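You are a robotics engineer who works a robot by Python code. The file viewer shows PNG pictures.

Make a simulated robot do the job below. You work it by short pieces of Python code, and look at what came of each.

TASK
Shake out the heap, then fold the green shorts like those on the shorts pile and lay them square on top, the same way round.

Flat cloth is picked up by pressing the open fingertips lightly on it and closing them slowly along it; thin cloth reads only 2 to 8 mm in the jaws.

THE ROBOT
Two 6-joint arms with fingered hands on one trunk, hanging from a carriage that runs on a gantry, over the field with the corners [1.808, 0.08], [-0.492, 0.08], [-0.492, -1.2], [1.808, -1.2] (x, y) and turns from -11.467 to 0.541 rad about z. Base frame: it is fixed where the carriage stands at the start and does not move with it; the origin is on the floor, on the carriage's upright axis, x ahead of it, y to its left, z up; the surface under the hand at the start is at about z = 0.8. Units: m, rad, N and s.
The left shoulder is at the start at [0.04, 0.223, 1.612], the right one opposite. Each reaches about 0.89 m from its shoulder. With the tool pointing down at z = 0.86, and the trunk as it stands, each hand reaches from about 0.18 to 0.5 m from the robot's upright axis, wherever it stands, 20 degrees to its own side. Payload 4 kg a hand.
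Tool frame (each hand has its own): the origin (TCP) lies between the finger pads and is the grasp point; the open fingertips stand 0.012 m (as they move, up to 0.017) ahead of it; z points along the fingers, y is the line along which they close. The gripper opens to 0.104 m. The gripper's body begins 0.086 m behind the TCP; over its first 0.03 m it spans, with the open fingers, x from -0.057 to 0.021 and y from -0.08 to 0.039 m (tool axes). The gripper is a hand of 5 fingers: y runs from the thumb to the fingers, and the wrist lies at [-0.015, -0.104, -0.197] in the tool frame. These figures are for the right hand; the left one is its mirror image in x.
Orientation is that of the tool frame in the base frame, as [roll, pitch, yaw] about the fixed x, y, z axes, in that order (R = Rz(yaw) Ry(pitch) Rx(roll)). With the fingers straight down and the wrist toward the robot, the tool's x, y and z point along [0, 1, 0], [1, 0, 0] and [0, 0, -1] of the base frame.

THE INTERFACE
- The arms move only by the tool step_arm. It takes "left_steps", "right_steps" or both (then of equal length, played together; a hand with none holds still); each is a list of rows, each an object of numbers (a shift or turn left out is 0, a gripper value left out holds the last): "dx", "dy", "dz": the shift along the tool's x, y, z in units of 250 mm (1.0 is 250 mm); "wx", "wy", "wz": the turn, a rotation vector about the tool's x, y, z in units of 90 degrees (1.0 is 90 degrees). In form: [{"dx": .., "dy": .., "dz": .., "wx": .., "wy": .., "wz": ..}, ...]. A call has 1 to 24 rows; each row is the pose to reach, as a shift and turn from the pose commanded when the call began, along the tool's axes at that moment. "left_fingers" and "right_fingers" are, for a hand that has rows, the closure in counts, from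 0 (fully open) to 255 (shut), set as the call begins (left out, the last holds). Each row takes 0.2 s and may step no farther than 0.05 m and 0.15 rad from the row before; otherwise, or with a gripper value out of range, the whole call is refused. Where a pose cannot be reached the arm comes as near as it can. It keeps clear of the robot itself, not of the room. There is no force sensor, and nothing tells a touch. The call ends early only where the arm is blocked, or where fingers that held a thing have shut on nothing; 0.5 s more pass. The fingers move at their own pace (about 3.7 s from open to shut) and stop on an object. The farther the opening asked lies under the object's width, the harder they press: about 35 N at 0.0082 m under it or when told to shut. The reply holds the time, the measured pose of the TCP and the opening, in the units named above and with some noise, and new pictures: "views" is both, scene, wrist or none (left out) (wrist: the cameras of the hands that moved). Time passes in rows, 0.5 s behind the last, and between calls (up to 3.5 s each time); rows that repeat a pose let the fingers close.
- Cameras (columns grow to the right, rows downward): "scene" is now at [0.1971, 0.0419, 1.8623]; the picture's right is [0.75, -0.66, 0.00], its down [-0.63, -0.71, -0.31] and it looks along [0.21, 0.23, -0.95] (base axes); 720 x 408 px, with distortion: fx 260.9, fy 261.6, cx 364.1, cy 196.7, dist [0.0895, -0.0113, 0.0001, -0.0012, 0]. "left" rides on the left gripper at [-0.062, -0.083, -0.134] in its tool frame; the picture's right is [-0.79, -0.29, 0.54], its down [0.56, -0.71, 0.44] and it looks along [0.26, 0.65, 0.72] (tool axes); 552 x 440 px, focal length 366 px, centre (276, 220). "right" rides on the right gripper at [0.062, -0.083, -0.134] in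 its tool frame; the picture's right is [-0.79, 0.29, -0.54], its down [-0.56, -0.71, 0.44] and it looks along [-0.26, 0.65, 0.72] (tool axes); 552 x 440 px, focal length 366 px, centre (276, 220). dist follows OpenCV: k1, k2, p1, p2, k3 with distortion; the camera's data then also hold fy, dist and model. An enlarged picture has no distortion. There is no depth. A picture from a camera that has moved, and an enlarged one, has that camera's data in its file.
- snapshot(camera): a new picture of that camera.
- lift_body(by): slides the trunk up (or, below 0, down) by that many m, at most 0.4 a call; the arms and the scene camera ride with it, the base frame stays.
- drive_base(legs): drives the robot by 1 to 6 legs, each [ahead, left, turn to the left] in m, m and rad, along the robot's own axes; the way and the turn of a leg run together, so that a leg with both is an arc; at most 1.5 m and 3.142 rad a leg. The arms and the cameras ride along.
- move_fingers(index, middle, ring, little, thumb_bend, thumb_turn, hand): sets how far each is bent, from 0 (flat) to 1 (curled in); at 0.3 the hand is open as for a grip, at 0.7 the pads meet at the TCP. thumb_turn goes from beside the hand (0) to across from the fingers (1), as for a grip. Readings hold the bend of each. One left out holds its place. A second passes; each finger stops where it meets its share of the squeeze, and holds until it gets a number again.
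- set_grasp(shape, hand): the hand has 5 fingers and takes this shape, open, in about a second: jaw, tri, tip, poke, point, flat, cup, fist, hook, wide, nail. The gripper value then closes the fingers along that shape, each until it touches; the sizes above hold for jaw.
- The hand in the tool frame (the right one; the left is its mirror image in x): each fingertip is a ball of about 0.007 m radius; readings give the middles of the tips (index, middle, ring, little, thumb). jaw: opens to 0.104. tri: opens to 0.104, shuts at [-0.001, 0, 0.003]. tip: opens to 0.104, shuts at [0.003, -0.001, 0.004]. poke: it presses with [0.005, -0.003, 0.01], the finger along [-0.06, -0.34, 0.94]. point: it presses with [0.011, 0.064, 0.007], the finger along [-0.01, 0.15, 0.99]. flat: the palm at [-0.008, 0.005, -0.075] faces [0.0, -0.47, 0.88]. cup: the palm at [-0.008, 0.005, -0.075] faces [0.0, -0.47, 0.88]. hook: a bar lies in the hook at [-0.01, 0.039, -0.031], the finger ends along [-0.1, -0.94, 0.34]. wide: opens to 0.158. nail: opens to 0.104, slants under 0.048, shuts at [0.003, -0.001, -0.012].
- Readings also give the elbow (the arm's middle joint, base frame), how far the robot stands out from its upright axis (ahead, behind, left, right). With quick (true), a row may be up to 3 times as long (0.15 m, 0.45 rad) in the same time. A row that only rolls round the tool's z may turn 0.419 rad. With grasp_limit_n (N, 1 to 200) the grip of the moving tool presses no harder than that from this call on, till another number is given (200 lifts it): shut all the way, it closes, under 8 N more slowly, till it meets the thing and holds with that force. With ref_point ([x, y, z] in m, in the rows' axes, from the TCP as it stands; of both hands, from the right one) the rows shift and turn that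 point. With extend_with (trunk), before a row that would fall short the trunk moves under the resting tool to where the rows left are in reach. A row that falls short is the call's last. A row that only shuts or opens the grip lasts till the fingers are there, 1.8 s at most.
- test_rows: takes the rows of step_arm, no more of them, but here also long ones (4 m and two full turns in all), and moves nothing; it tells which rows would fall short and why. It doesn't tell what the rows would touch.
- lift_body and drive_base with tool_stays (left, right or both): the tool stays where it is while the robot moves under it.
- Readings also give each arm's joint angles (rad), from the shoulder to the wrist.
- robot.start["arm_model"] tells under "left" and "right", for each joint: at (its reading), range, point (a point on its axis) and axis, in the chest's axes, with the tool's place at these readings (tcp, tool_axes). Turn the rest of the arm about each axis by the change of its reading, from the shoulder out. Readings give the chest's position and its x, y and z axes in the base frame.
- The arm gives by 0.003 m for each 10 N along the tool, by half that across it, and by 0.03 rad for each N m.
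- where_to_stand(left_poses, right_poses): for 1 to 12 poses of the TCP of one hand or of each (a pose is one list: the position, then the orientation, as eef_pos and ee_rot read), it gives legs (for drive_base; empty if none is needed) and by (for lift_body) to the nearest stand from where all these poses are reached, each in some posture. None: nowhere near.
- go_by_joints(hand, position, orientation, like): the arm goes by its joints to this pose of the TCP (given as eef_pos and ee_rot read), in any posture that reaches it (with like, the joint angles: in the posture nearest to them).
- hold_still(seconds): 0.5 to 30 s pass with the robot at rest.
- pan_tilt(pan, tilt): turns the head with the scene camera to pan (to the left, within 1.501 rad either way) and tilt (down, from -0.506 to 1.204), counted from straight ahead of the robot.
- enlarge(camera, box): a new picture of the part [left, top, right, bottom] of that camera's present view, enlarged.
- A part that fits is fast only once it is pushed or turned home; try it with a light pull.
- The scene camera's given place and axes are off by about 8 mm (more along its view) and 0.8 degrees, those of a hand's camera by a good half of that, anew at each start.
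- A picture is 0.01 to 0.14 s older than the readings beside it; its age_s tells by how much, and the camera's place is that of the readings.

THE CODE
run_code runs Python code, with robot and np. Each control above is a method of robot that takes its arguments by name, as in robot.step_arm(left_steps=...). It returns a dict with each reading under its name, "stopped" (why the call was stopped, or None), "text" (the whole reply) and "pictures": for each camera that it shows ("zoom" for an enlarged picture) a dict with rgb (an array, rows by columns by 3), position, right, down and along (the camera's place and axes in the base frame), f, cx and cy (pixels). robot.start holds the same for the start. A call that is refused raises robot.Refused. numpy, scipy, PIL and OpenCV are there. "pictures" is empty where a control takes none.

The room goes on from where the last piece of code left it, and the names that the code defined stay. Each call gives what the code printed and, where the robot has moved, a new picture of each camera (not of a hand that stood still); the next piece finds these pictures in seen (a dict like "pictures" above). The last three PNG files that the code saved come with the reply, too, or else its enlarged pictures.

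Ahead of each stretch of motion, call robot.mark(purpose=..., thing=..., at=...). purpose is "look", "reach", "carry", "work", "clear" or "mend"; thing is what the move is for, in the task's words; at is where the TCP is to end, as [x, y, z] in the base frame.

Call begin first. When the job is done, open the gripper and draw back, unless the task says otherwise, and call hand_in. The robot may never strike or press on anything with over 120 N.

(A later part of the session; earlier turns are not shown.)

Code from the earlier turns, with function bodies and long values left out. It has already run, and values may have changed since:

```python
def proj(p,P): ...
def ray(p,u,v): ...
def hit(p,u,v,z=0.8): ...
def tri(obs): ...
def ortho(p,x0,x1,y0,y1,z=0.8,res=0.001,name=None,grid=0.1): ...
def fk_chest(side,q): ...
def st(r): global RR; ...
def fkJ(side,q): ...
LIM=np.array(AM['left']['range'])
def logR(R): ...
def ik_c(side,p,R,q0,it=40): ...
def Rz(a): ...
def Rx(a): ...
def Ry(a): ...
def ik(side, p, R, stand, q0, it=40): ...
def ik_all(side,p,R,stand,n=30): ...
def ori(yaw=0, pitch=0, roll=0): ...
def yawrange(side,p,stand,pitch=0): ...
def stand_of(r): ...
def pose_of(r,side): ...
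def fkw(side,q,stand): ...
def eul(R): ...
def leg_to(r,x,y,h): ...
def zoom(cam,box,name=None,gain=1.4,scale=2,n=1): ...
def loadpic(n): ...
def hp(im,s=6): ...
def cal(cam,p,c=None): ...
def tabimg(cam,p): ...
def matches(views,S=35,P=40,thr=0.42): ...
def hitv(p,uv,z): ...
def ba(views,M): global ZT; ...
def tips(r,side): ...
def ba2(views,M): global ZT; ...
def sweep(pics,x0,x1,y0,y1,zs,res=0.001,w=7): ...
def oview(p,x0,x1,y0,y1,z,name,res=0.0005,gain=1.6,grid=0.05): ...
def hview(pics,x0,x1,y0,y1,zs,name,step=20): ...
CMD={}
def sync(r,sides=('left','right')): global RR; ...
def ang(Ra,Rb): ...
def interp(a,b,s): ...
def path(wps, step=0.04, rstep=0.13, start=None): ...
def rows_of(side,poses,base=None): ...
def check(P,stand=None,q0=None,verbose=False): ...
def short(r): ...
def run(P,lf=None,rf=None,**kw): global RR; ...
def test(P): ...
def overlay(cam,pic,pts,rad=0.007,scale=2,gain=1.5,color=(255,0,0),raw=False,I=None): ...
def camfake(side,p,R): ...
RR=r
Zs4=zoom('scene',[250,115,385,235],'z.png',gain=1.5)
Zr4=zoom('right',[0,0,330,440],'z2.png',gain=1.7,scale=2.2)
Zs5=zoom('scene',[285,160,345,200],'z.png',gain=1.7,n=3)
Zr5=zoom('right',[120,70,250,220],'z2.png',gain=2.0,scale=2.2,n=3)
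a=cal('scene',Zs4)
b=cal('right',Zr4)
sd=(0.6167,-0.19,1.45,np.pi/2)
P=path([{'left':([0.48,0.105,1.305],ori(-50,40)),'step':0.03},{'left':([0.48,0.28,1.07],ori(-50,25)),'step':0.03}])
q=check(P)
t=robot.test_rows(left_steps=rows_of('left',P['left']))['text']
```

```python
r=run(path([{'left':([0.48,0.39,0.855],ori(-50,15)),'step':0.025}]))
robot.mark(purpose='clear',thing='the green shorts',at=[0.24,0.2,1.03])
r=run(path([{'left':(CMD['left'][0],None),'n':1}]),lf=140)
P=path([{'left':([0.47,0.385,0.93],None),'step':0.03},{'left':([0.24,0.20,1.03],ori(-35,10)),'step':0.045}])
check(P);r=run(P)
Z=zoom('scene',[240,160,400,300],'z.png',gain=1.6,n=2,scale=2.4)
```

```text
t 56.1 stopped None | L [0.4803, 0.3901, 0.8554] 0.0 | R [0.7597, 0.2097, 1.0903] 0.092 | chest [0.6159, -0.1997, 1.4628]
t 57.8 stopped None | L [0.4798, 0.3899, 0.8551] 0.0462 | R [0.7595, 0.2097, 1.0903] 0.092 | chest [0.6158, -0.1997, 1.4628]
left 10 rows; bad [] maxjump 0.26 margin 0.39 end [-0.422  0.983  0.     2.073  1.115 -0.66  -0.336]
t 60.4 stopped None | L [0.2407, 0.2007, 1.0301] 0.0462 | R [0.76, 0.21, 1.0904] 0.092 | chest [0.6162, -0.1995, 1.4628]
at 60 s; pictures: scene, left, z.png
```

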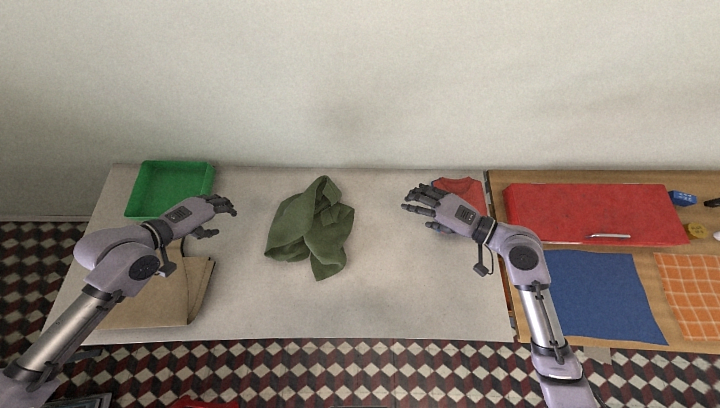

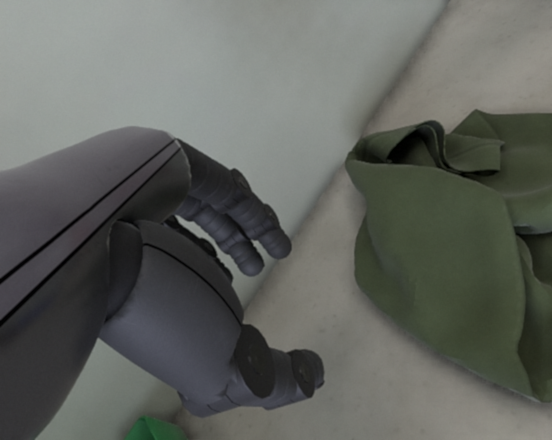

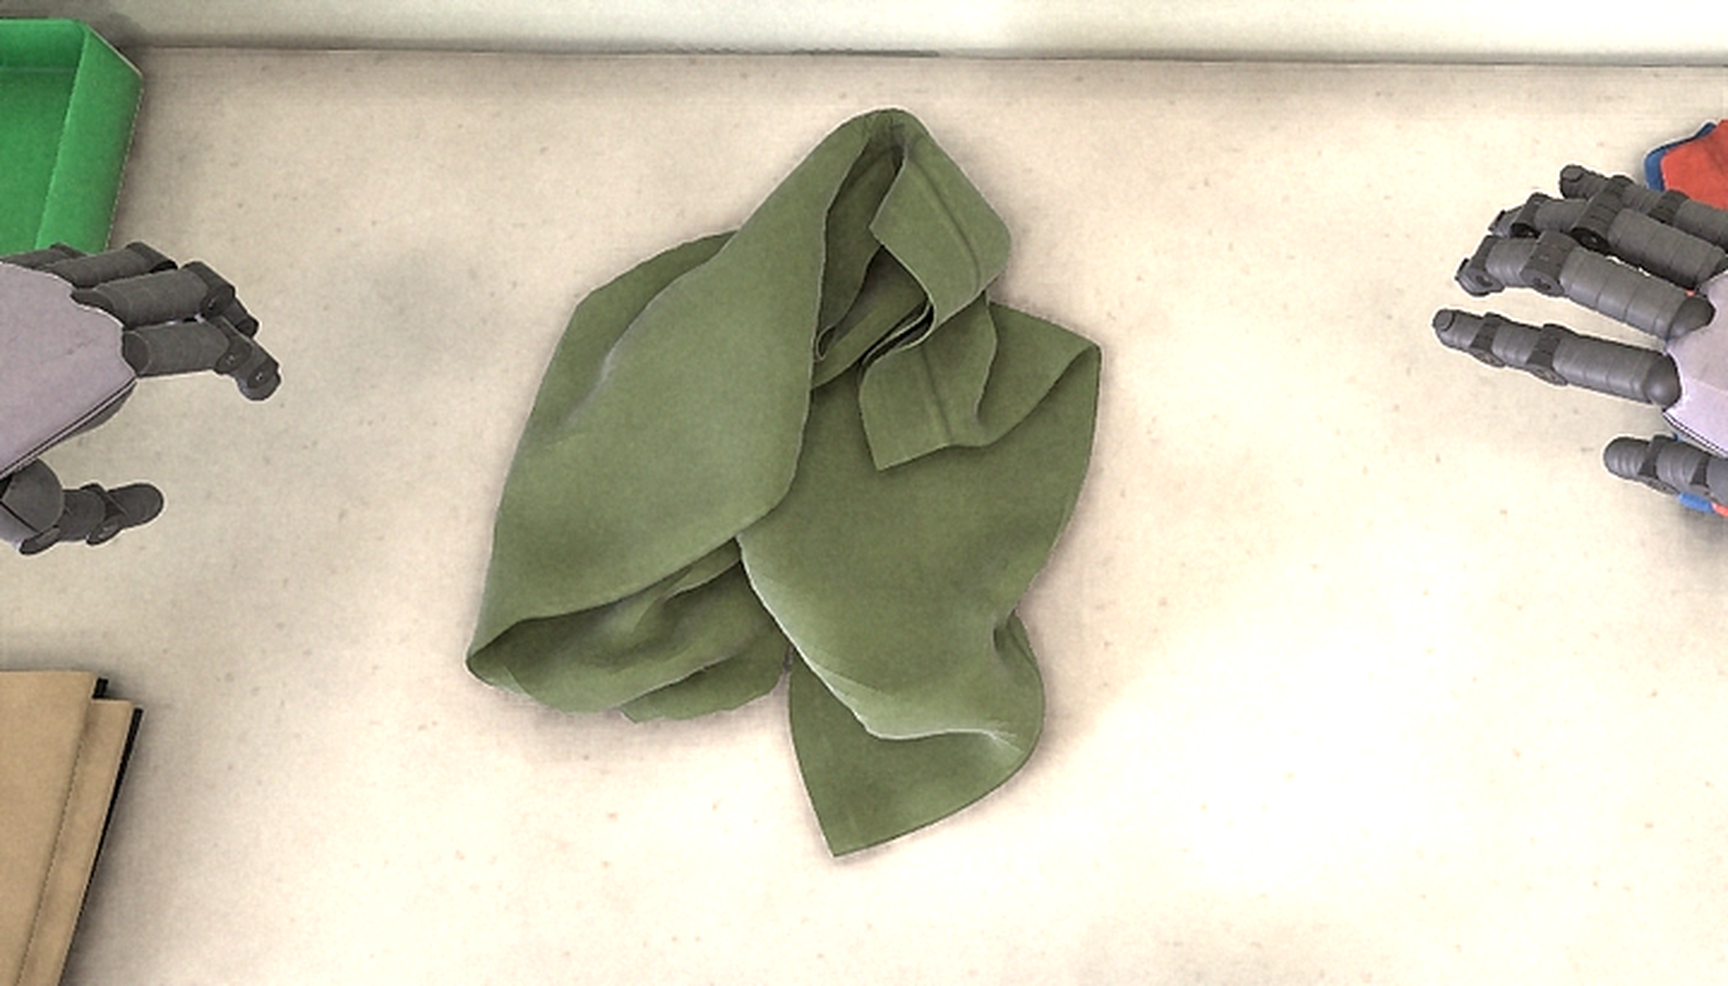

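```python
Zs6=Z
Zs7=zoom('scene',[300,182,360,230],'z.png',gain=1.8,n=3,scale=2)
Zl7=zoom('left',[380,90,540,220],'z2.png',gain=2.2,n=2,scale=2)
Zr7=zoom('right',[0,230,190,420],'z3.png',gain=2.0,n=2,scale=2)
```

```text
at 60 s; pictures: z.png, z2.png, z3.png
```

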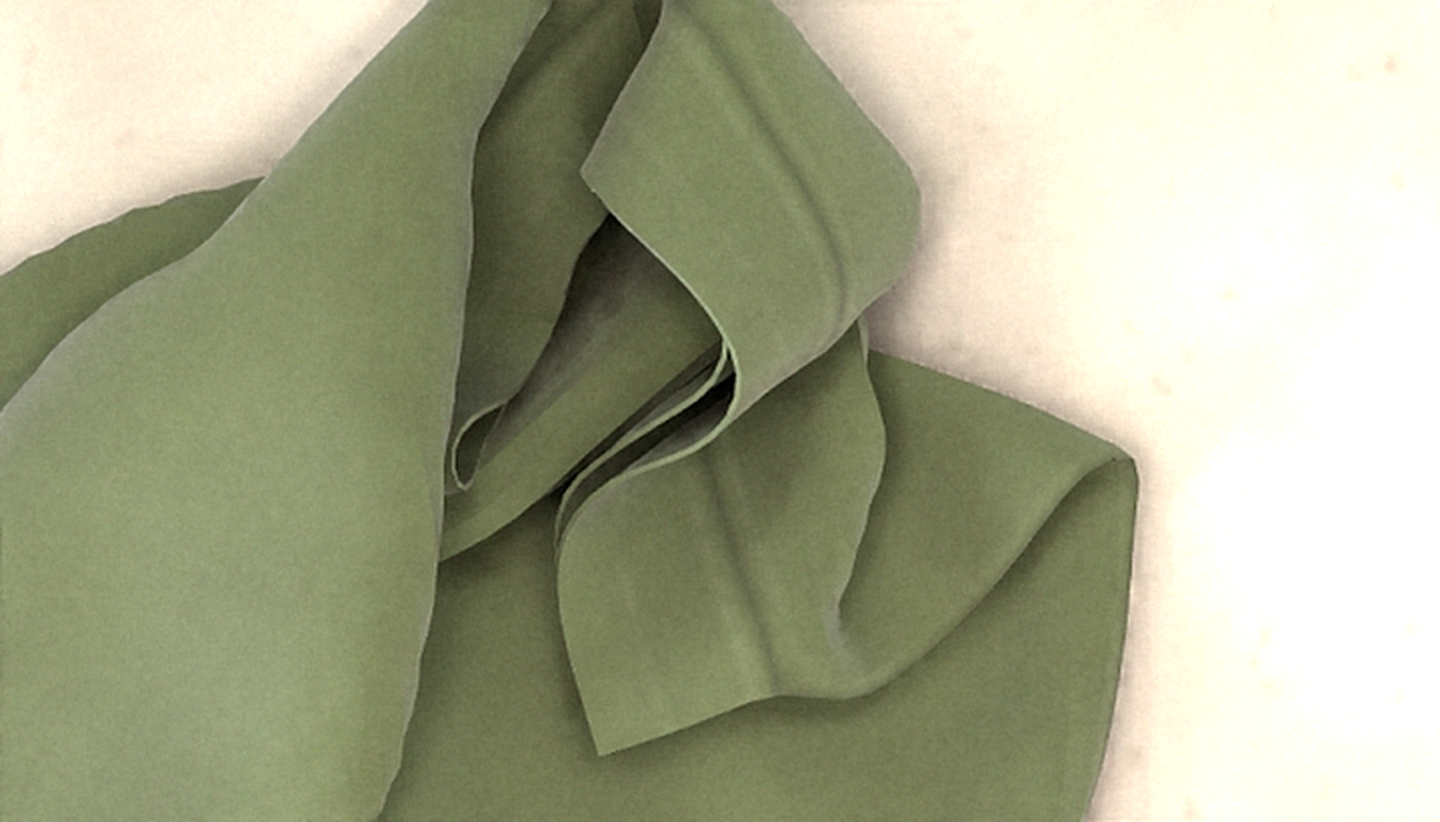

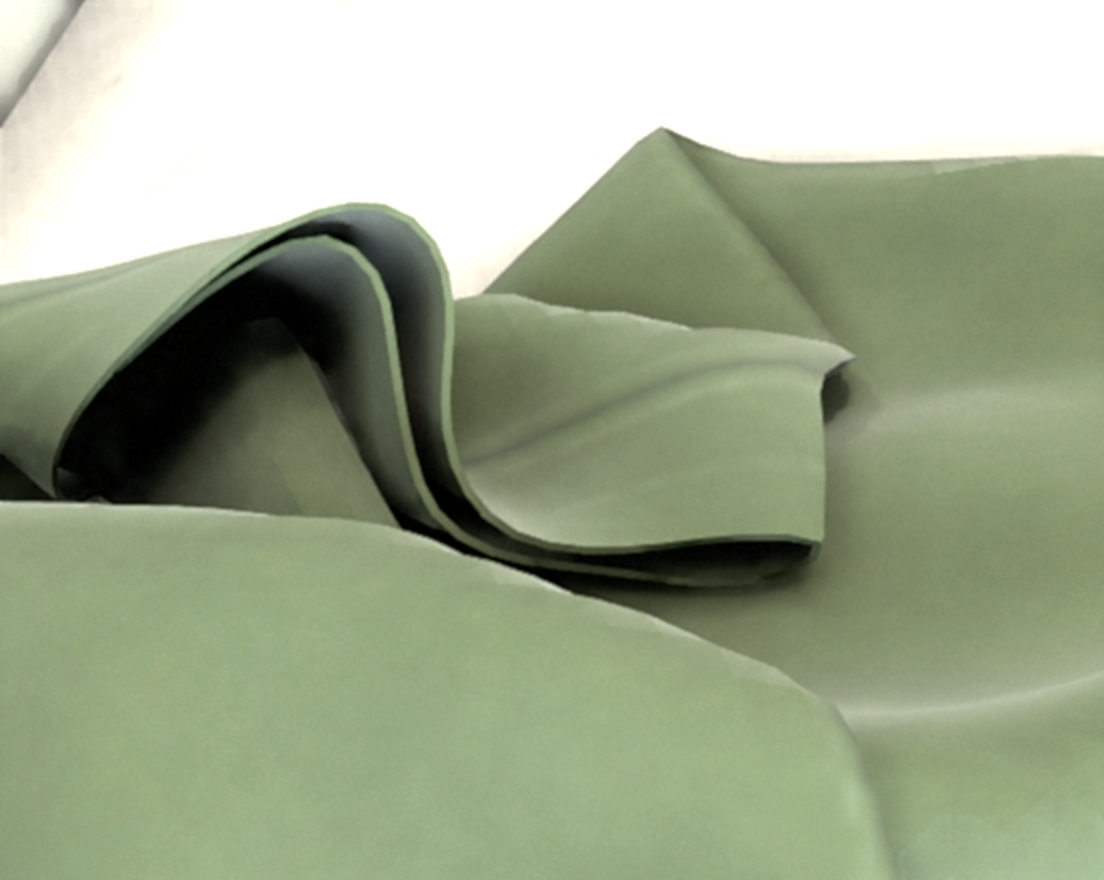

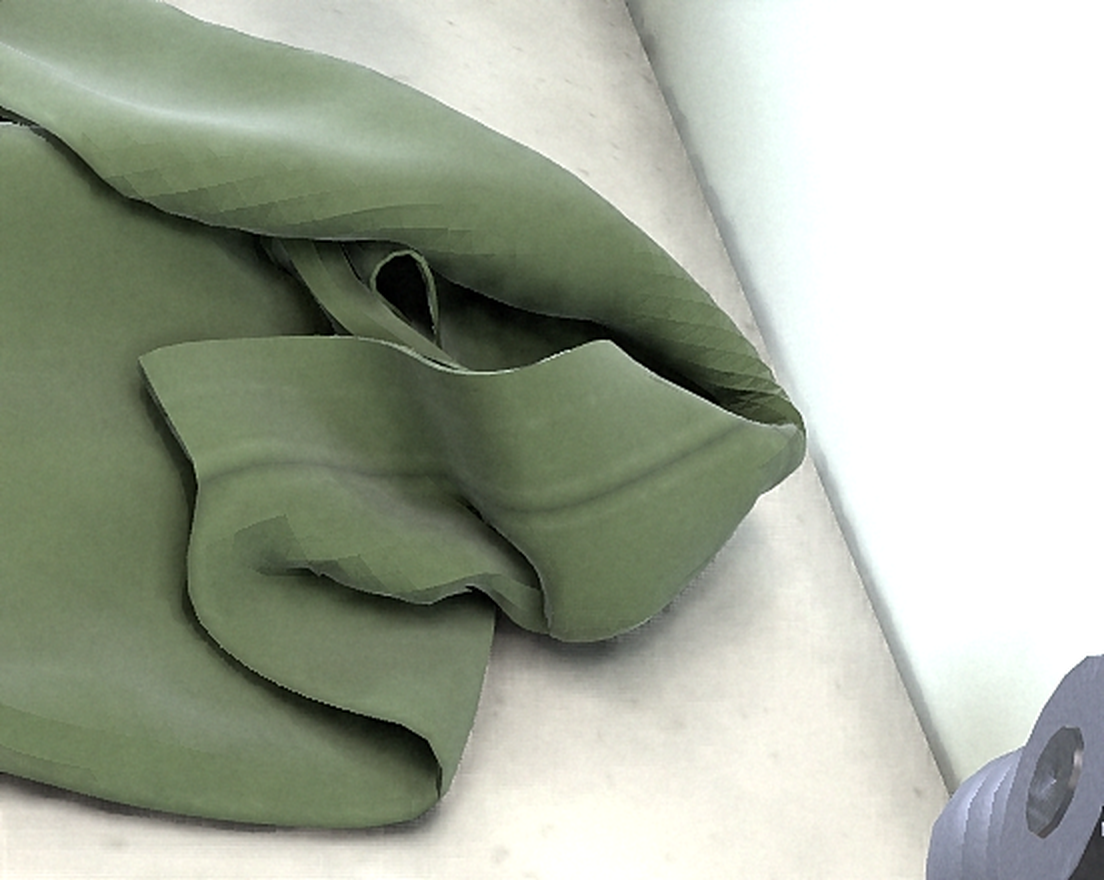

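```python
a=cal('scene',Zs7);b=cal('left',Zl7);c=cal('right',Zr7)
def T3(nm,*obs):
    X,e=tri([(p,u/2,v/2) for p,u,v in obs]);print(nm,X,[x.tolist() for x in e]);return X
T3('corner',(a,600,753),(b,820,541),(c,141,358))
T3('seam end',(a,778,695),(b,823,375),(c,197,482))
T3('band kink',(a,582,175),(b,55,480),(c,607,341))
T3('band top',(a,737,385),(b,400,210))
T3('band low',(a,562,545),(b,545,545))
T3('right tip',(a,1133,460),(b,662,128),(c,438,790))
T3('left loop',(a,462,488),(c,376,280))
T3('left loop',(a,462,488),(c,400,253))
H,Q=hview([a,c],0.42,0.62,0.18,0.36,np.arange(0.79,0.88,0.002),'o.png')
```

```text
corner [0.479 0.24  0.83 ] [[-1.3, -0.9], [-2.4, -2.3], [-3.2, 1.0]]
seam end [0.514 0.254 0.826] [[-2.0, -0.8], [-1.3, -2.4], [-2.6, 1.5]]
band kink [0.466 0.358 0.851] [[-11.6, 1.6], [-0.3, -9.6], [-1.1, 6.2]]
band top [0.508 0.306 0.869] [[0.2, 0.5], [-0.6, 0.1]]
band low [0.47  0.28  0.833] [[2.5, 7.7], [-11.6, -0.3]]
right tip [0.586 0.311 0.811] [[-3.3, -1.9], [1.7, -2.5], [-1.5, 2.4]]
left loop [0.45  0.292 0.848] [[1.1, -2.9], [-2.5, -0.6]]
left loop [0.453 0.29  0.86 ] [[2.5, -7.0], [-5.9, -1.4]]
at 60 s; pictures: o.png
```

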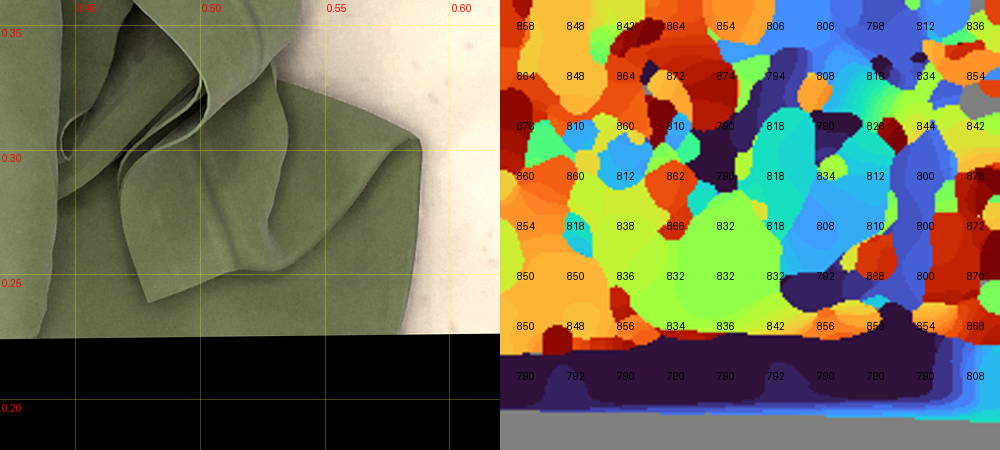

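```python
print(RR['left_fingertips'],RR['left_grip_width'])
G=np.array([0.495,0.259,0.836]);RG=ori(22)
robot.mark(purpose='reach',thing='right waist corner of the green shorts',at=G.tolist())
r=robot.drive_base(legs=[leg_to(RR,0.34,-0.20,stand_of(RR)[3])]);sync(r);short(r)
P=path([{'right':(G+[0,0,0.06],RG)}])
check(path([{'right':(G+[0,0,0.06],RG)},{'right':(G,RG)}]))
r=run(P,rf=150)
print(r['right_fingertips'])
Zr=zoom('right',[100,200,340,440],n=2)
tp=G+np.array(r['right_fingertips'])@RG.T;print(tp)
overlay('right',Zr,tp,gain=1.8).save('z.png')
```

```text
[[-0.0082, 0.0293, 0.004], [0.0097, 0.0303, 0.0036], [0.029, 0.0312, 0.0], [0.0496, 0.0312, -0.0121], [-0.0006, -0.0323, 0.0031]] 0.0462
t 62.9 stopped None | L [-0.0313, 0.1996, 1.0303] 0.0462 | R [0.4884, 0.2089, 1.0902] 0.092 | chest [0.3446, -0.2005, 1.4628]
right 10 rows; bad [] maxjump 0.21 margin 0.18 end [-0.012 -0.185  0.     1.436  0.096 -0.831 -0.477]
t 65.0 stopped None | L [-0.0313, 0.1995, 1.0302] 0.0462 | R [0.4947, 0.2552, 0.9103] 0.0428 | chest [0.3445, -0.2005, 1.4628]
  off right [-0.    -0.004  0.014] 0.071
[[0.0078, 0.028, 0.0042], [-0.0099, 0.0287, 0.0042], [-0.0278, 0.0283, 0.0001], [-0.0499, 0.0301, -0.011], [-0.0002, -0.0284, 0.0026]]
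[[0.477 0.282 0.832]
 [0.493 0.289 0.832]
 [0.51  0.296 0.836]
 [0.53  0.306 0.847]
 [0.506 0.233 0.833]]
at 65 s; pictures: scene, right, left, z.png
```

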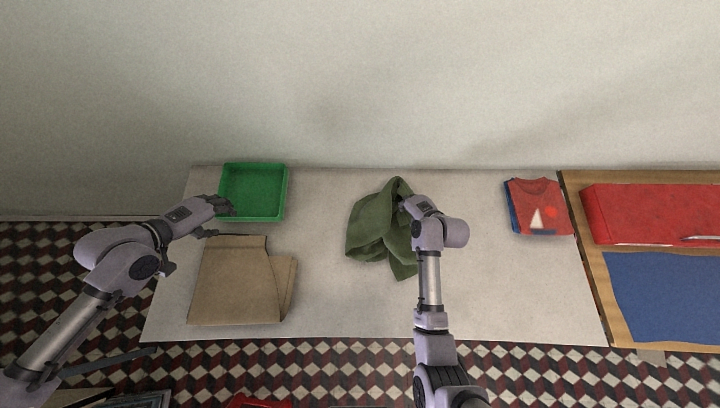

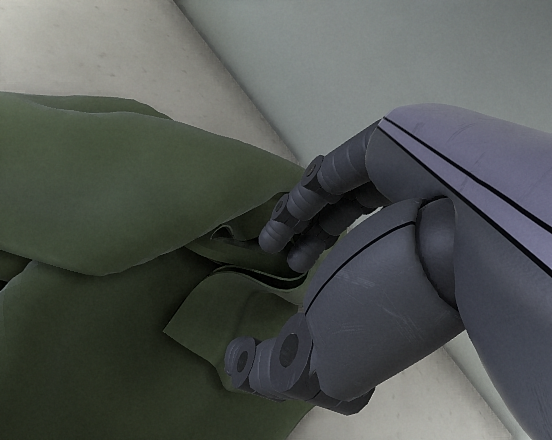

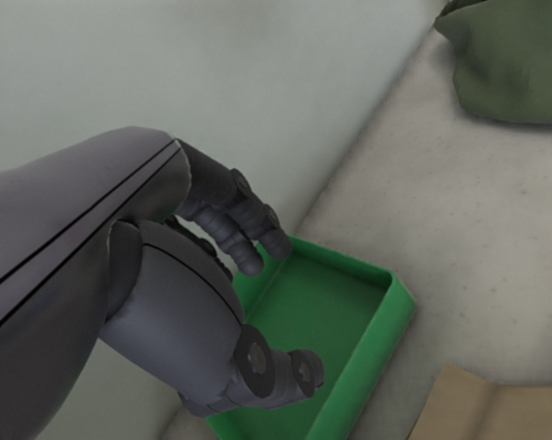

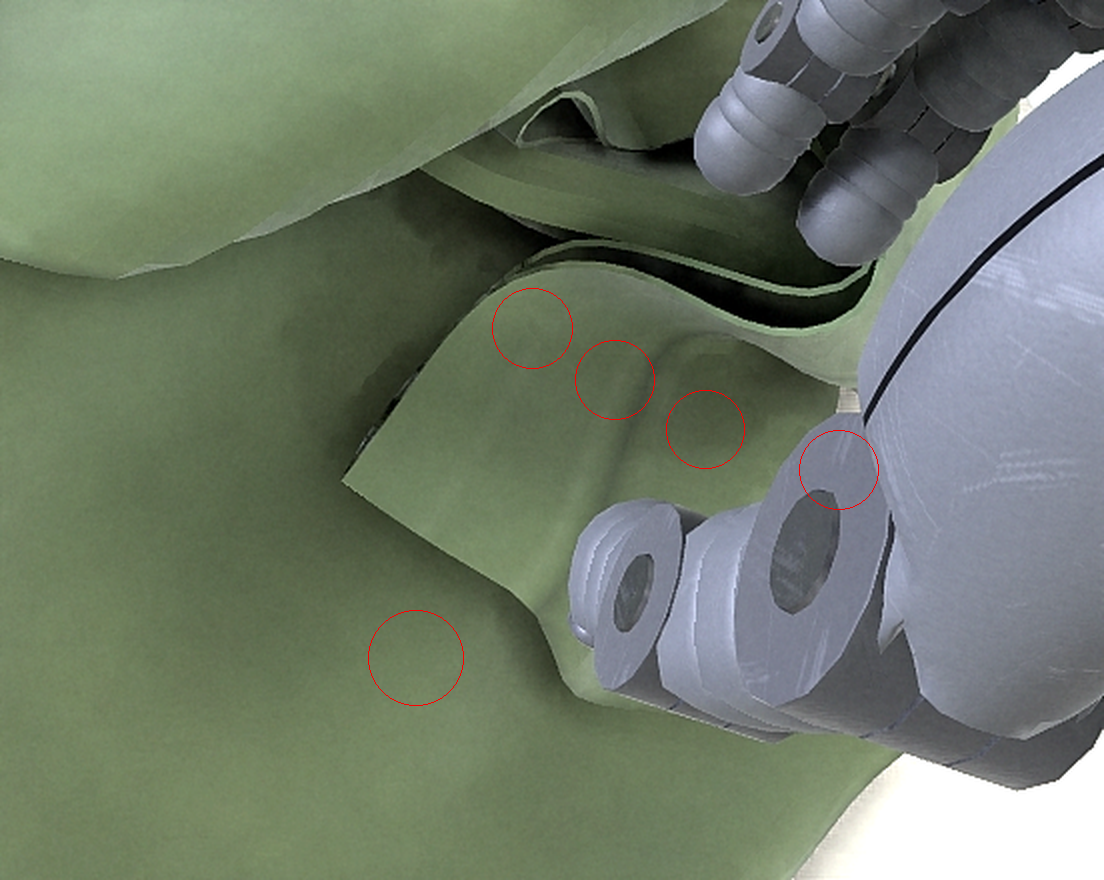

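```python
print(r['text'])
sync(RR)
for yw in [22,30,38]:
    P=path([{'right':(G+[0,0,0.03],ori(yw)),'step':0.025},{'right':(G,None),'step':0.015}]);check(P);test(P)
```

```text
time_s: 65.0
left_eef_pos: [-0.0313, 0.1995, 1.0302]
left_ee_rot: [2.964, 0.002, 2.529]
left_grip_width: 0.0462
left_shape: jaw
left_bend: [0.52, 0.52, 0.52, 0.52, 0.52, 1.0]
left_fingertips: [[-0.0082, 0.0293, 0.004], [0.0097, 0.0303, 0.0036], [0.029, 0.0312, 0.0], [0.0496, 0.0312, -0.0121], [-0.0006, -0.0323, 0.0031]]
left_joint angles: [-0.422, 0.986, 0.0, 2.072, 1.126, -0.656, -0.342]
left_elbow: [-0.165, -0.215, 1.277]
right_eef_pos: [0.4947, 0.2552, 0.9103]
right_ee_rot: [3.093, -0.017, -2.708]
right_grip_width: 0.0428
right_shape: jaw
right_bend: [0.53, 0.54, 0.53, 0.53, 0.54, 1.0]
right_fingertips: [[0.0078, 0.028, 0.0042], [-0.0099, 0.0287, 0.0042], [-0.0278, 0.0283, 0.0001], [-0.0499, 0.0301, -0.011], [-0.0002, -0.0284, 0.0026]]
right_joint angles: [-0.066, -0.197, 0.0, 1.733, 0.148, -1.051, -0.527]
right_elbow: [0.499, -0.151, 1.124]
right hand out of reach, approached as far as the arm can: row 8 (row 8: the arm would meet the robot's body; short by 0.015 m and 0.07 rad)
right joints allow a turn about the tool's z of: [0.0, -2.618]
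trunk travel left (down, up): [-0.636, 0.164]
robot x, y, heading: [0.3431, -0.2003, 1.574]
stands out: [0.52, 0.09, 0.59, 0.29]
chest position: [0.3445, -0.2005, 1.4628]
chest axes: [[-0.0092, 1.0, -0.0001], [-1.0, -0.0092, 0.0], [0.0, 0.0001, 1.0]]
head pan, tilt: [0.0, 1.199]
right 4 rows; bad [] maxjump 0.09 margin 0.20 end [-0.012 -0.185  0.     1.436  0.096 -0.831 -0.477]
right hand would fall short: row 1, 2 (row 1: the arm would meet the robot's body; short by 0.007 m and 0.017 rad; another posture of the arm reaches the last pose; with extend_with the robot looks for a place from which the rows are in reach)
right fingertips at the last pose, as now bent (base frame): [[0.477, 0.282, 0.832], [0.494, 0.29, 0.832], [0.51, 0.296, 0.836], [0.529, 0.305, 0.848], [0.506, 0.232, 0.833]]
right 4 rows; bad [] maxjump 0.09 margin 0.22 end [ 0.009 -0.151  0.     1.439  0.222 -0.899 -0.646]
every row is in reach
right fingertips at the last pose, as now bent (base frame): [[0.474, 0.279, 0.832], [0.489, 0.289, 0.832], [0.505, 0.298, 0.836], [0.523, 0.309, 0.848], [0.51, 0.234, 0.833]]
right 4 rows; bad [] maxjump 0.12 margin 0.24 end [ 0.036 -0.119  0.     1.43   0.329 -0.971 -0.799]
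every row is in reach
right fingertips at the last pose, as now bent (base frame): [[0.472, 0.276, 0.832], [0.485, 0.288, 0.832], [0.499, 0.299, 0.836], [0.515, 0.313, 0.848], [0.513, 0.236, 0.833]]
at 65 s; pictures: scene
```

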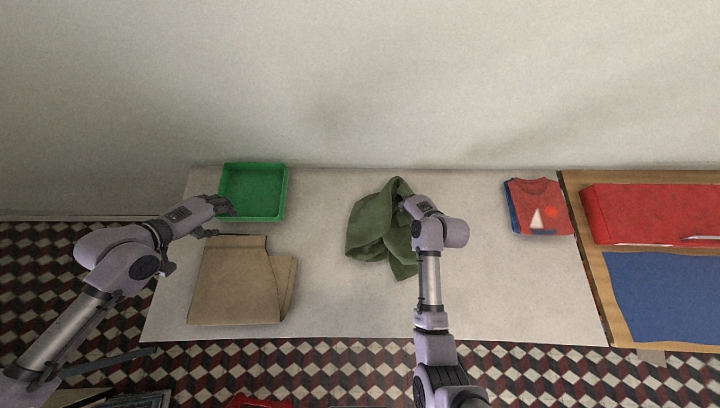

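```python
LIM[1,0]=-0.19
def run(P,lf=None,rf=None,**kw):
    global RR
    n=len(next(iter(P.values())));nc=int(np.ceil(n/24));edges=np.linspace(0,n,nc+1).round().astype(int)
    for a,b in zip(edges[:-1],edges[1:]):
        args={s+'_steps':rows_of(s,P[s][a:b]) for s in P}
        if lf is not None:args['left_fingers']=int(lf)
        if rf is not None:args['right_fingers']=int(rf)
        r=robot.step_arm(**args,**kw);RR=r;short(r)
        bad=[l for l in r['text'].split('\n') if 'out of reach' in l or 'short by' in l]
        if r['stopped'] or bad:
            sync(r);print('!!',r['stopped'],bad);raise RuntimeError('move ended early')
        for s in P:
            CMD[s]=P[s][b-1];m=pose_of(r,s)
            if np.linalg.norm(m[0]-CMD[s][0])>0.003 or ang(m[1],CMD[s][1])>0.03:print('  off',s,m[0]-CMD[s][0],round(ang(m[1],CMD[s][1]),3))
    return r
G=np.array([0.495,0.257,0.830]);RG=ori(30)
r=run(path([{'right':(G+[0,0,0.04],RG),'step':0.025},{'right':(G,None),'step':0.014}]))
Zr=zoom('right',[140,200,380,440],'z.png',gain=2.0)
```

```text
t 66.4 stopped None | L [-0.0313, 0.1996, 1.0303] 0.0462 | R [0.4951, 0.2573, 0.8303] 0.0428 | chest [0.3445, -0.2005, 1.4629]
at 66 s; pictures: scene, right, z.png
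```

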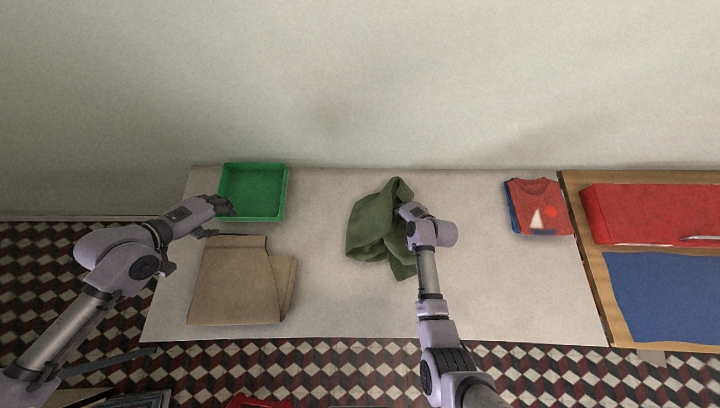

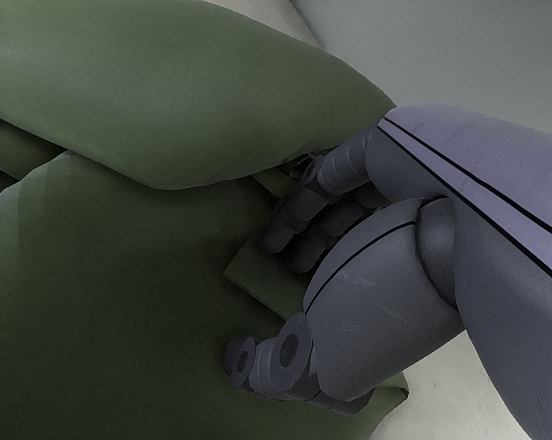

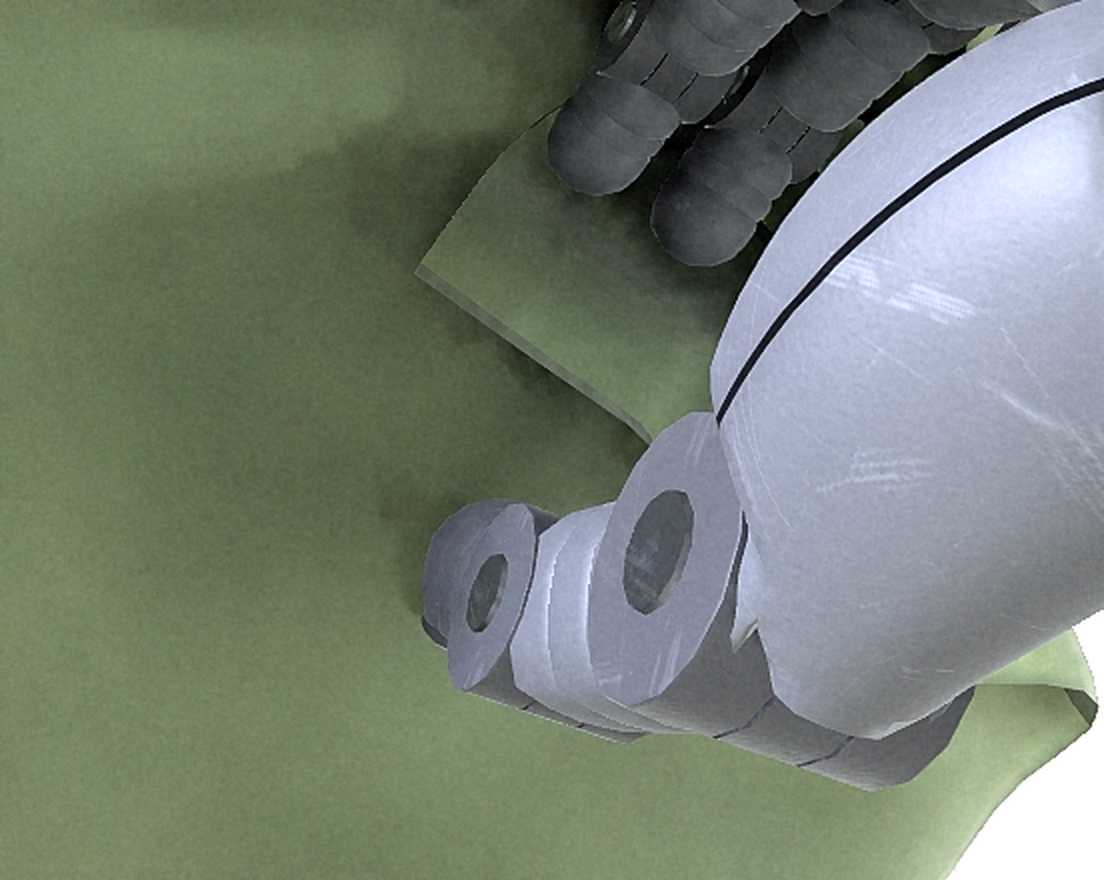

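```python
c=cal('right',Zr)
for z in [0.83,0.825,0.82,0.815,0.81]:print(hit(c,418/2,270/2,z),hit(c,640/2,428/2,z))
Zl=zoom('left',[400,0,552,130],'z2.png',gain=2.0)
Zs=zoom('scene',[385,200,430,245],'z.png',gain=2.0,n=2)
```

```text
[0.478 0.242 0.83 ] [0.507 0.257 0.83 ]
[0.477 0.245 0.825] [0.508 0.261 0.825]
[0.477 0.248 0.82 ] [0.508 0.265 0.82 ]
[0.477 0.252 0.815] [0.509 0.268 0.815]
[0.476 0.255 0.81 ] [0.51  0.272 0.81 ]
at 66 s; pictures: z2.png, z.png
```

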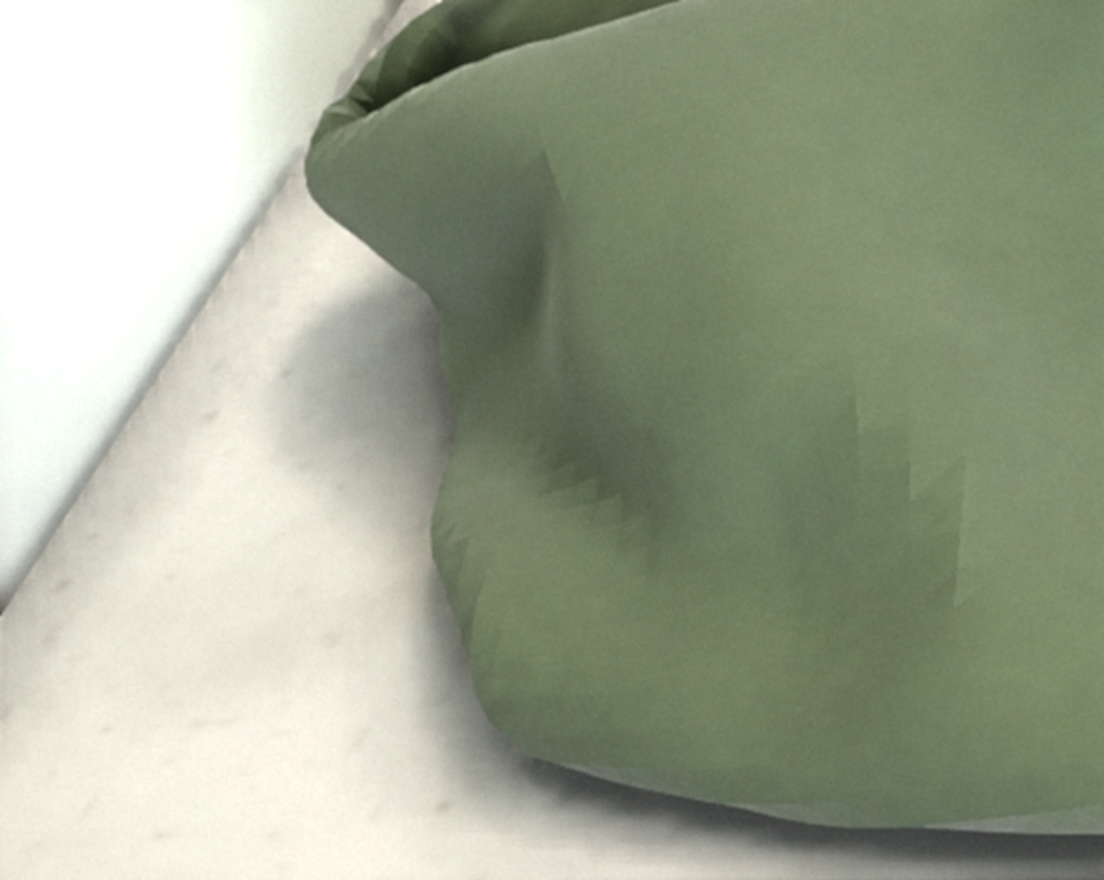

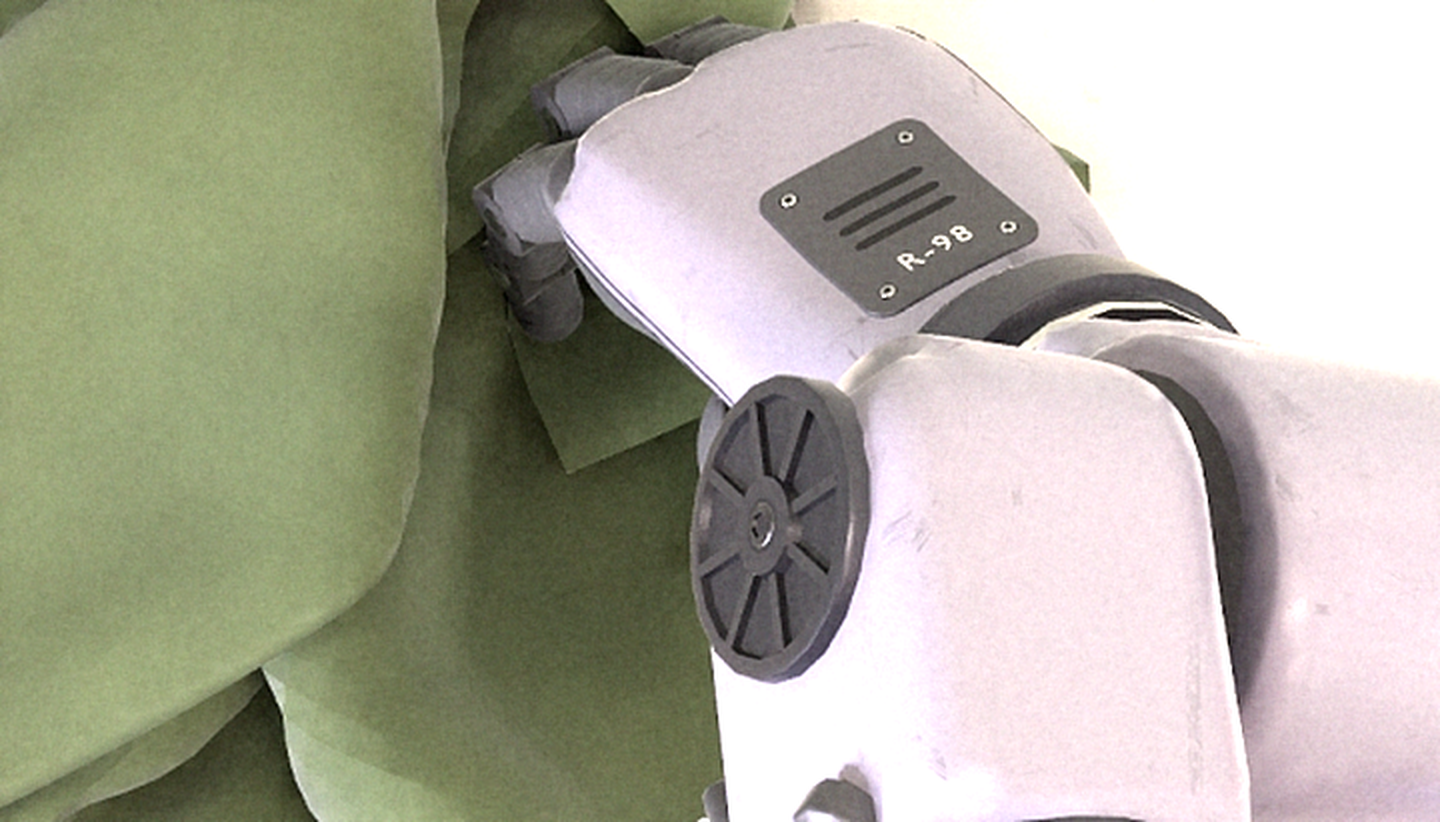

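```python
X=T3('corner',(cal('scene',Zs),568,473),(c,418,270));print(tips(RR,'right'))
```

```text
corner [0.477 0.243 0.829] [[1.5, -0.9], [-2.5, -1.3]]
[[0.474 0.278 0.826]
 [0.49  0.287 0.827]
 [0.505 0.296 0.83 ]
 [0.523 0.308 0.841]
 [0.51  0.233 0.828]]
at 66 s; pictures: none, as the robot has not moved
```

```python
r=run(path([{'right':(G,None),'n':1}]),rf=255)
print(r['right_bend'])
robot.mark(purpose='work',thing='the green shorts: lift by the waist corner',at=[0.53,0.22,1.45])
r=run(path([{'right':(G+[0.012,-0.005,0.06],ori(36,5)),'step':0.02}]))
Zr=zoom('right',[140,200,380,440],'z.png',gain=2.0)
```

```text
t 69.1 stopped None | L [-0.0314, 0.1997, 1.0303] 0.0462 | R [0.4951, 0.2572, 0.8304] 0.0 | chest [0.3445, -0.2004, 1.4628]
[0.69, 0.7, 0.72, 0.72, 0.7, 1.0]
t 70.5 stopped None | L [-0.0314, 0.1997, 1.0303] 0.0462 | R [0.5072, 0.2522, 0.8899] 0.0 | chest [0.3445, -0.2005, 1.4628]
at 71 s; pictures: scene, right, z.png
```

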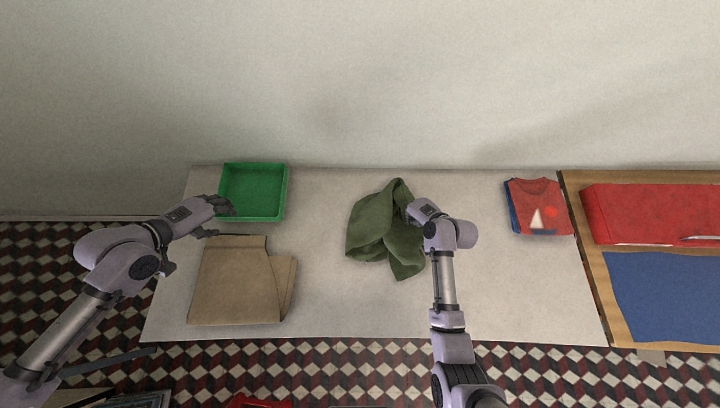

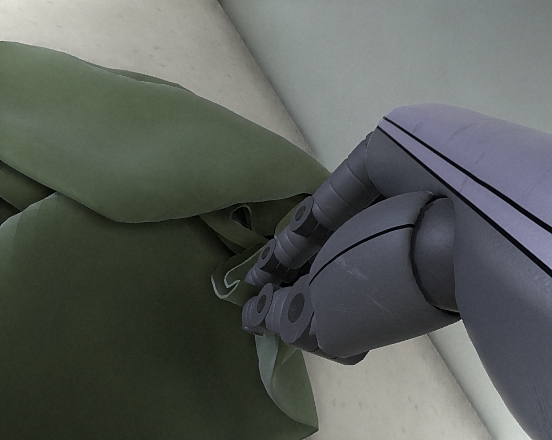

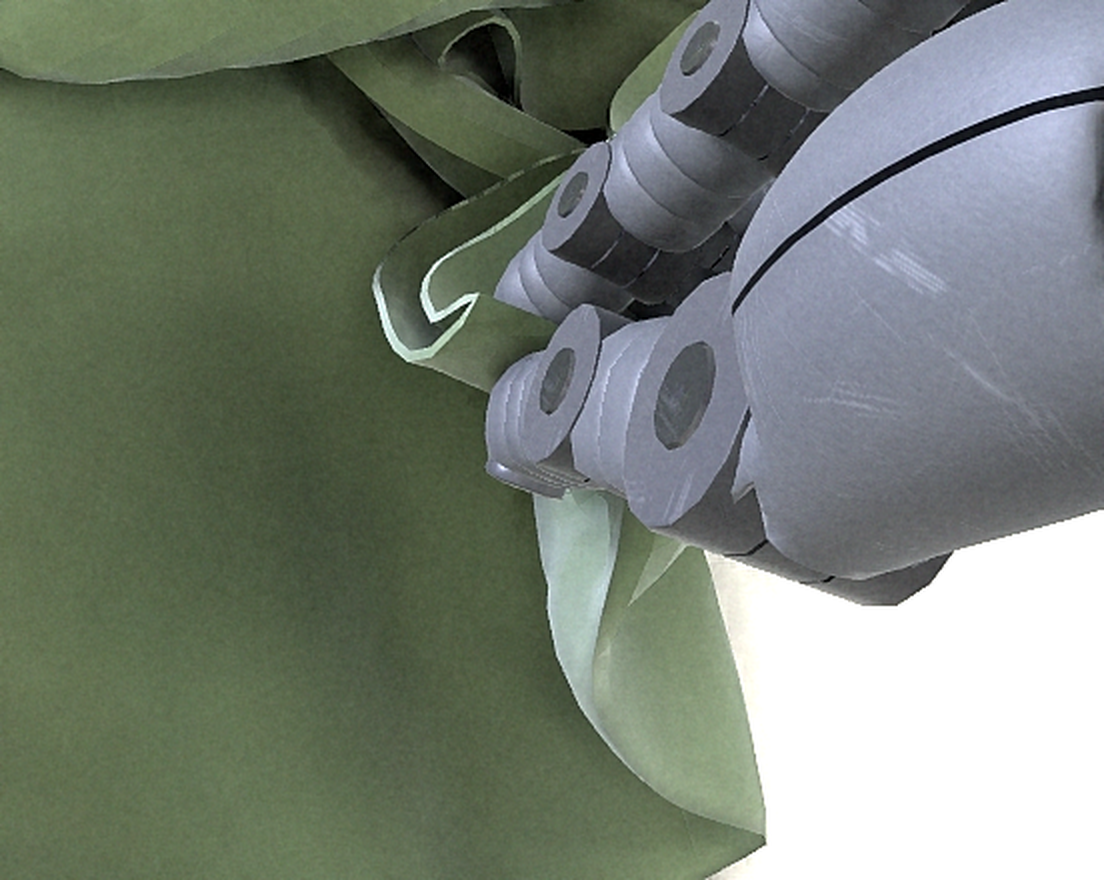

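```python
for tgt,yw,pt in [([0.50,0.30,1.36],30,45),([0.47,0.30,1.36],35,50),([0.47,0.32,1.36],30,55)]:
    P=path([{'right':([0.51,0.27,1.10],ori(36,20))},{'right':(tgt,ori(yw,pt))}]);check(P)
sd=(0.40,-0.30,1.62,np.pi/2)
for x in [0.36,0.42,0.48]:
  for yw,pt,rl in [(0,0,-90),(0,0,-60),(-20,0,-70),(0,20,-70)]:
    R=ori(yw,pt,rl);print(x,yw,pt,rl,R[:,2],ik_all('left',[x,0.2,1.15],R,sd,12))
```

```text
right 13 rows; bad [(11, np.float64(0.006)), (12, np.float64(0.014))] maxjump 0.11 margin 0.00 end [ 0.319  0.004  0.     2.513  0.514 -1.464 -0.134]
right 13 rows; bad [(12, np.float64(0.007))] maxjump 0.11 margin 0.00 end [ 0.278 -0.07   0.     2.513  0.588 -1.378 -0.242]
right 13 rows; bad [] maxjump 0.11 margin 0.01 end [ 0.246 -0.183  0.     2.482  0.495 -1.252 -0.349]
0.36 0 0 -90 [ 1.  0. -0.] [array([ 0.112,  0.049,  0.   ,  1.276,  1.752, -0.952, -0.225]), array([ 0.158, -0.017,  0.   ,  0.821, -1.182,  1.037,  2.436])]
0.36 0 0 -60 [ 0.866  0.    -0.5  ] [array([ 0.026, -0.115,  0.   ,  1.668,  0.863, -1.   ,  0.12 ]), array([ 0.052,  0.037,  0.   ,  1.289, -1.882,  0.837,  2.866])]
0.36 -20 0 -70 [ 0.883 -0.321 -0.342] [array([ 0.264,  0.031,  0.   ,  1.3  ,  1.312, -1.263, -0.133]), array([ 0.307,  0.07 ,  0.   ,  0.837, -1.649,  1.212,  2.567])]
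0.36 0 20 -70 [ 0.94   0.117 -0.321] [array([ 0.072, -0.024,  0.   ,  1.027, -1.262,  0.903,  2.086]), array([ 0.032,  0.017,  0.   ,  1.474,  1.577, -0.85 , -0.527])]
0.42 0 0 -90 [ 1.  0. -0.] [array([ 0.115, -0.079,  0.   ,  1.269,  1.636, -0.914, -0.235]), array([ 0.162, -0.123,  0.   ,  0.805, -1.236,  0.973,  2.392])]
0.42 0 0 -60 [ 0.866  0.    -0.5  ] []
0.42 -20 0 -70 [ 0.883 -0.321 -0.342] [array([ 0.265, -0.101,  0.   ,  1.291,  1.184, -1.226, -0.128]), array([ 0.307, -0.034,  0.   ,  0.84 , -1.731,  1.143,  2.579])]
0.42 0 20 -70 [ 0.94   0.117 -0.321] [array([ 0.036, -0.129,  0.   ,  1.458,  1.441, -0.834, -0.542]), array([ 0.076, -0.139,  0.   ,  1.009, -1.334,  0.848,  2.047])]
0.48 0 0 -90 [ 1.  0. -0.] []
0.48 0 0 -60 [ 0.866  0.    -0.5  ] []
0.48 -20 0 -70 [ 0.883 -0.321 -0.342] []
0.48 0 20 -70 [ 0.94   0.117 -0.321] []
at 71 s; pictures: none, as the robot has not moved
```

```python
P=path([{'right':([0.51,0.28,1.12],ori(36,25)),'step':0.035}]);check(P);r=run(P)
r=robot.drive_base(legs=[leg_to(RR,0.39,-0.31,stand_of(RR)[3])]);sync(r);short(r)
r=robot.lift_body(by=0.155);sync(r);short(r)
P=path([{'right':([0.50,0.24,1.50],ori(35,55)),'step':0.035}]);check(P);r=run(P)
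```

```text
right 7 rows; bad [] maxjump 0.11 margin 0.11 end [-0.039  0.054  0.     2.257  0.598 -1.257 -0.476]
t 73.7 stopped None | L [-0.0315, 0.1994, 1.0302] 0.0462 | R [0.5091, 0.2796, 1.12] 0.0 | chest [0.3444, -0.2006, 1.4628]
t 75.5 stopped None | L [0.013, 0.0929, 1.0304] 0.0462 | R [0.5534, 0.1737, 1.1203] 0.0 | chest [0.3895, -0.3067, 1.4628]
t 78.2 stopped None | L [0.0136, 0.0924, 1.185] 0.0462 | R [0.5533, 0.1731, 1.2744] 0.0 | chest [0.3897, -0.3072, 1.6174]
right 7 rows; bad [] maxjump 0.06 margin 0.07 end [ 0.275 -0.117  0.     2.361  0.623 -1.176 -0.38 ]
t 80.2 stopped None | L [0.0139, 0.0921, 1.1851] 0.0462 | R [0.5002, 0.2392, 1.5015] 0.0 | chest [0.3898, -0.3073, 1.6174]
at 80 s; pictures: scene, right, left
```

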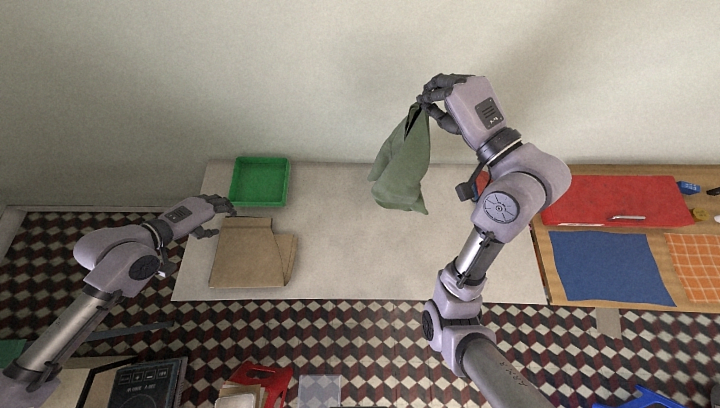

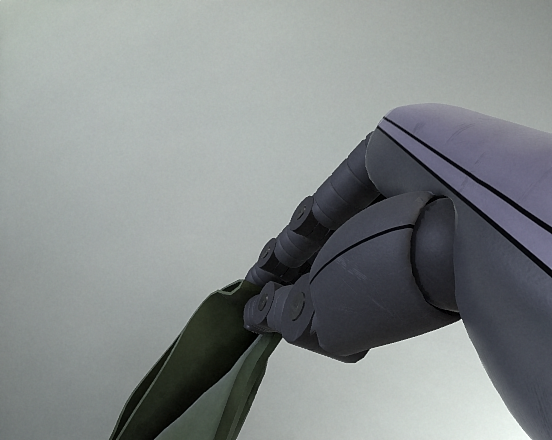

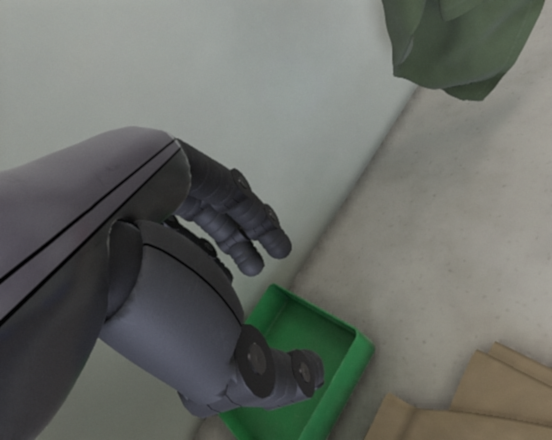

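```python
pos=np.array([0.27,0.17,1.15]);R=ori(-10,0,-75)
print(proj(camfake('left',pos,R),np.array([[0.5,0.24,1.4],[0.47,0.24,1.15],[0.5,0.24,0.9]])).round().tolist())
P=path([{'left':(pos,R)}]);check(P)
robot.mark(purpose='reach',thing='left waist corner of the green shorts',at=[0.45,0.24,1.15])
r=run(P,lf=70)
Zs8=zoom('scene',[350,90,450,220],'z.png',gain=1.6,scale=2.4)
Zl8=zoom('left',[250,0,552,440],'z2.png',gain=1.8,scale=2.2)
```

```text
[[665.0, 16.0], [384.0, 234.0], [251.0, 358.0]]
left 11 rows; bad [] maxjump 0.12 margin 0.40 end [ 0.108  0.214  0.     1.43   1.567 -1.127 -0.093]
t 83.5 stopped None | L [0.2702, 0.17, 1.1507] 0.0768 | R [0.5002, 0.2391, 1.501] 0.0 | chest [0.3898, -0.3072, 1.6174]
at 85 s; pictures: scene, left, z.png, z2.png
```

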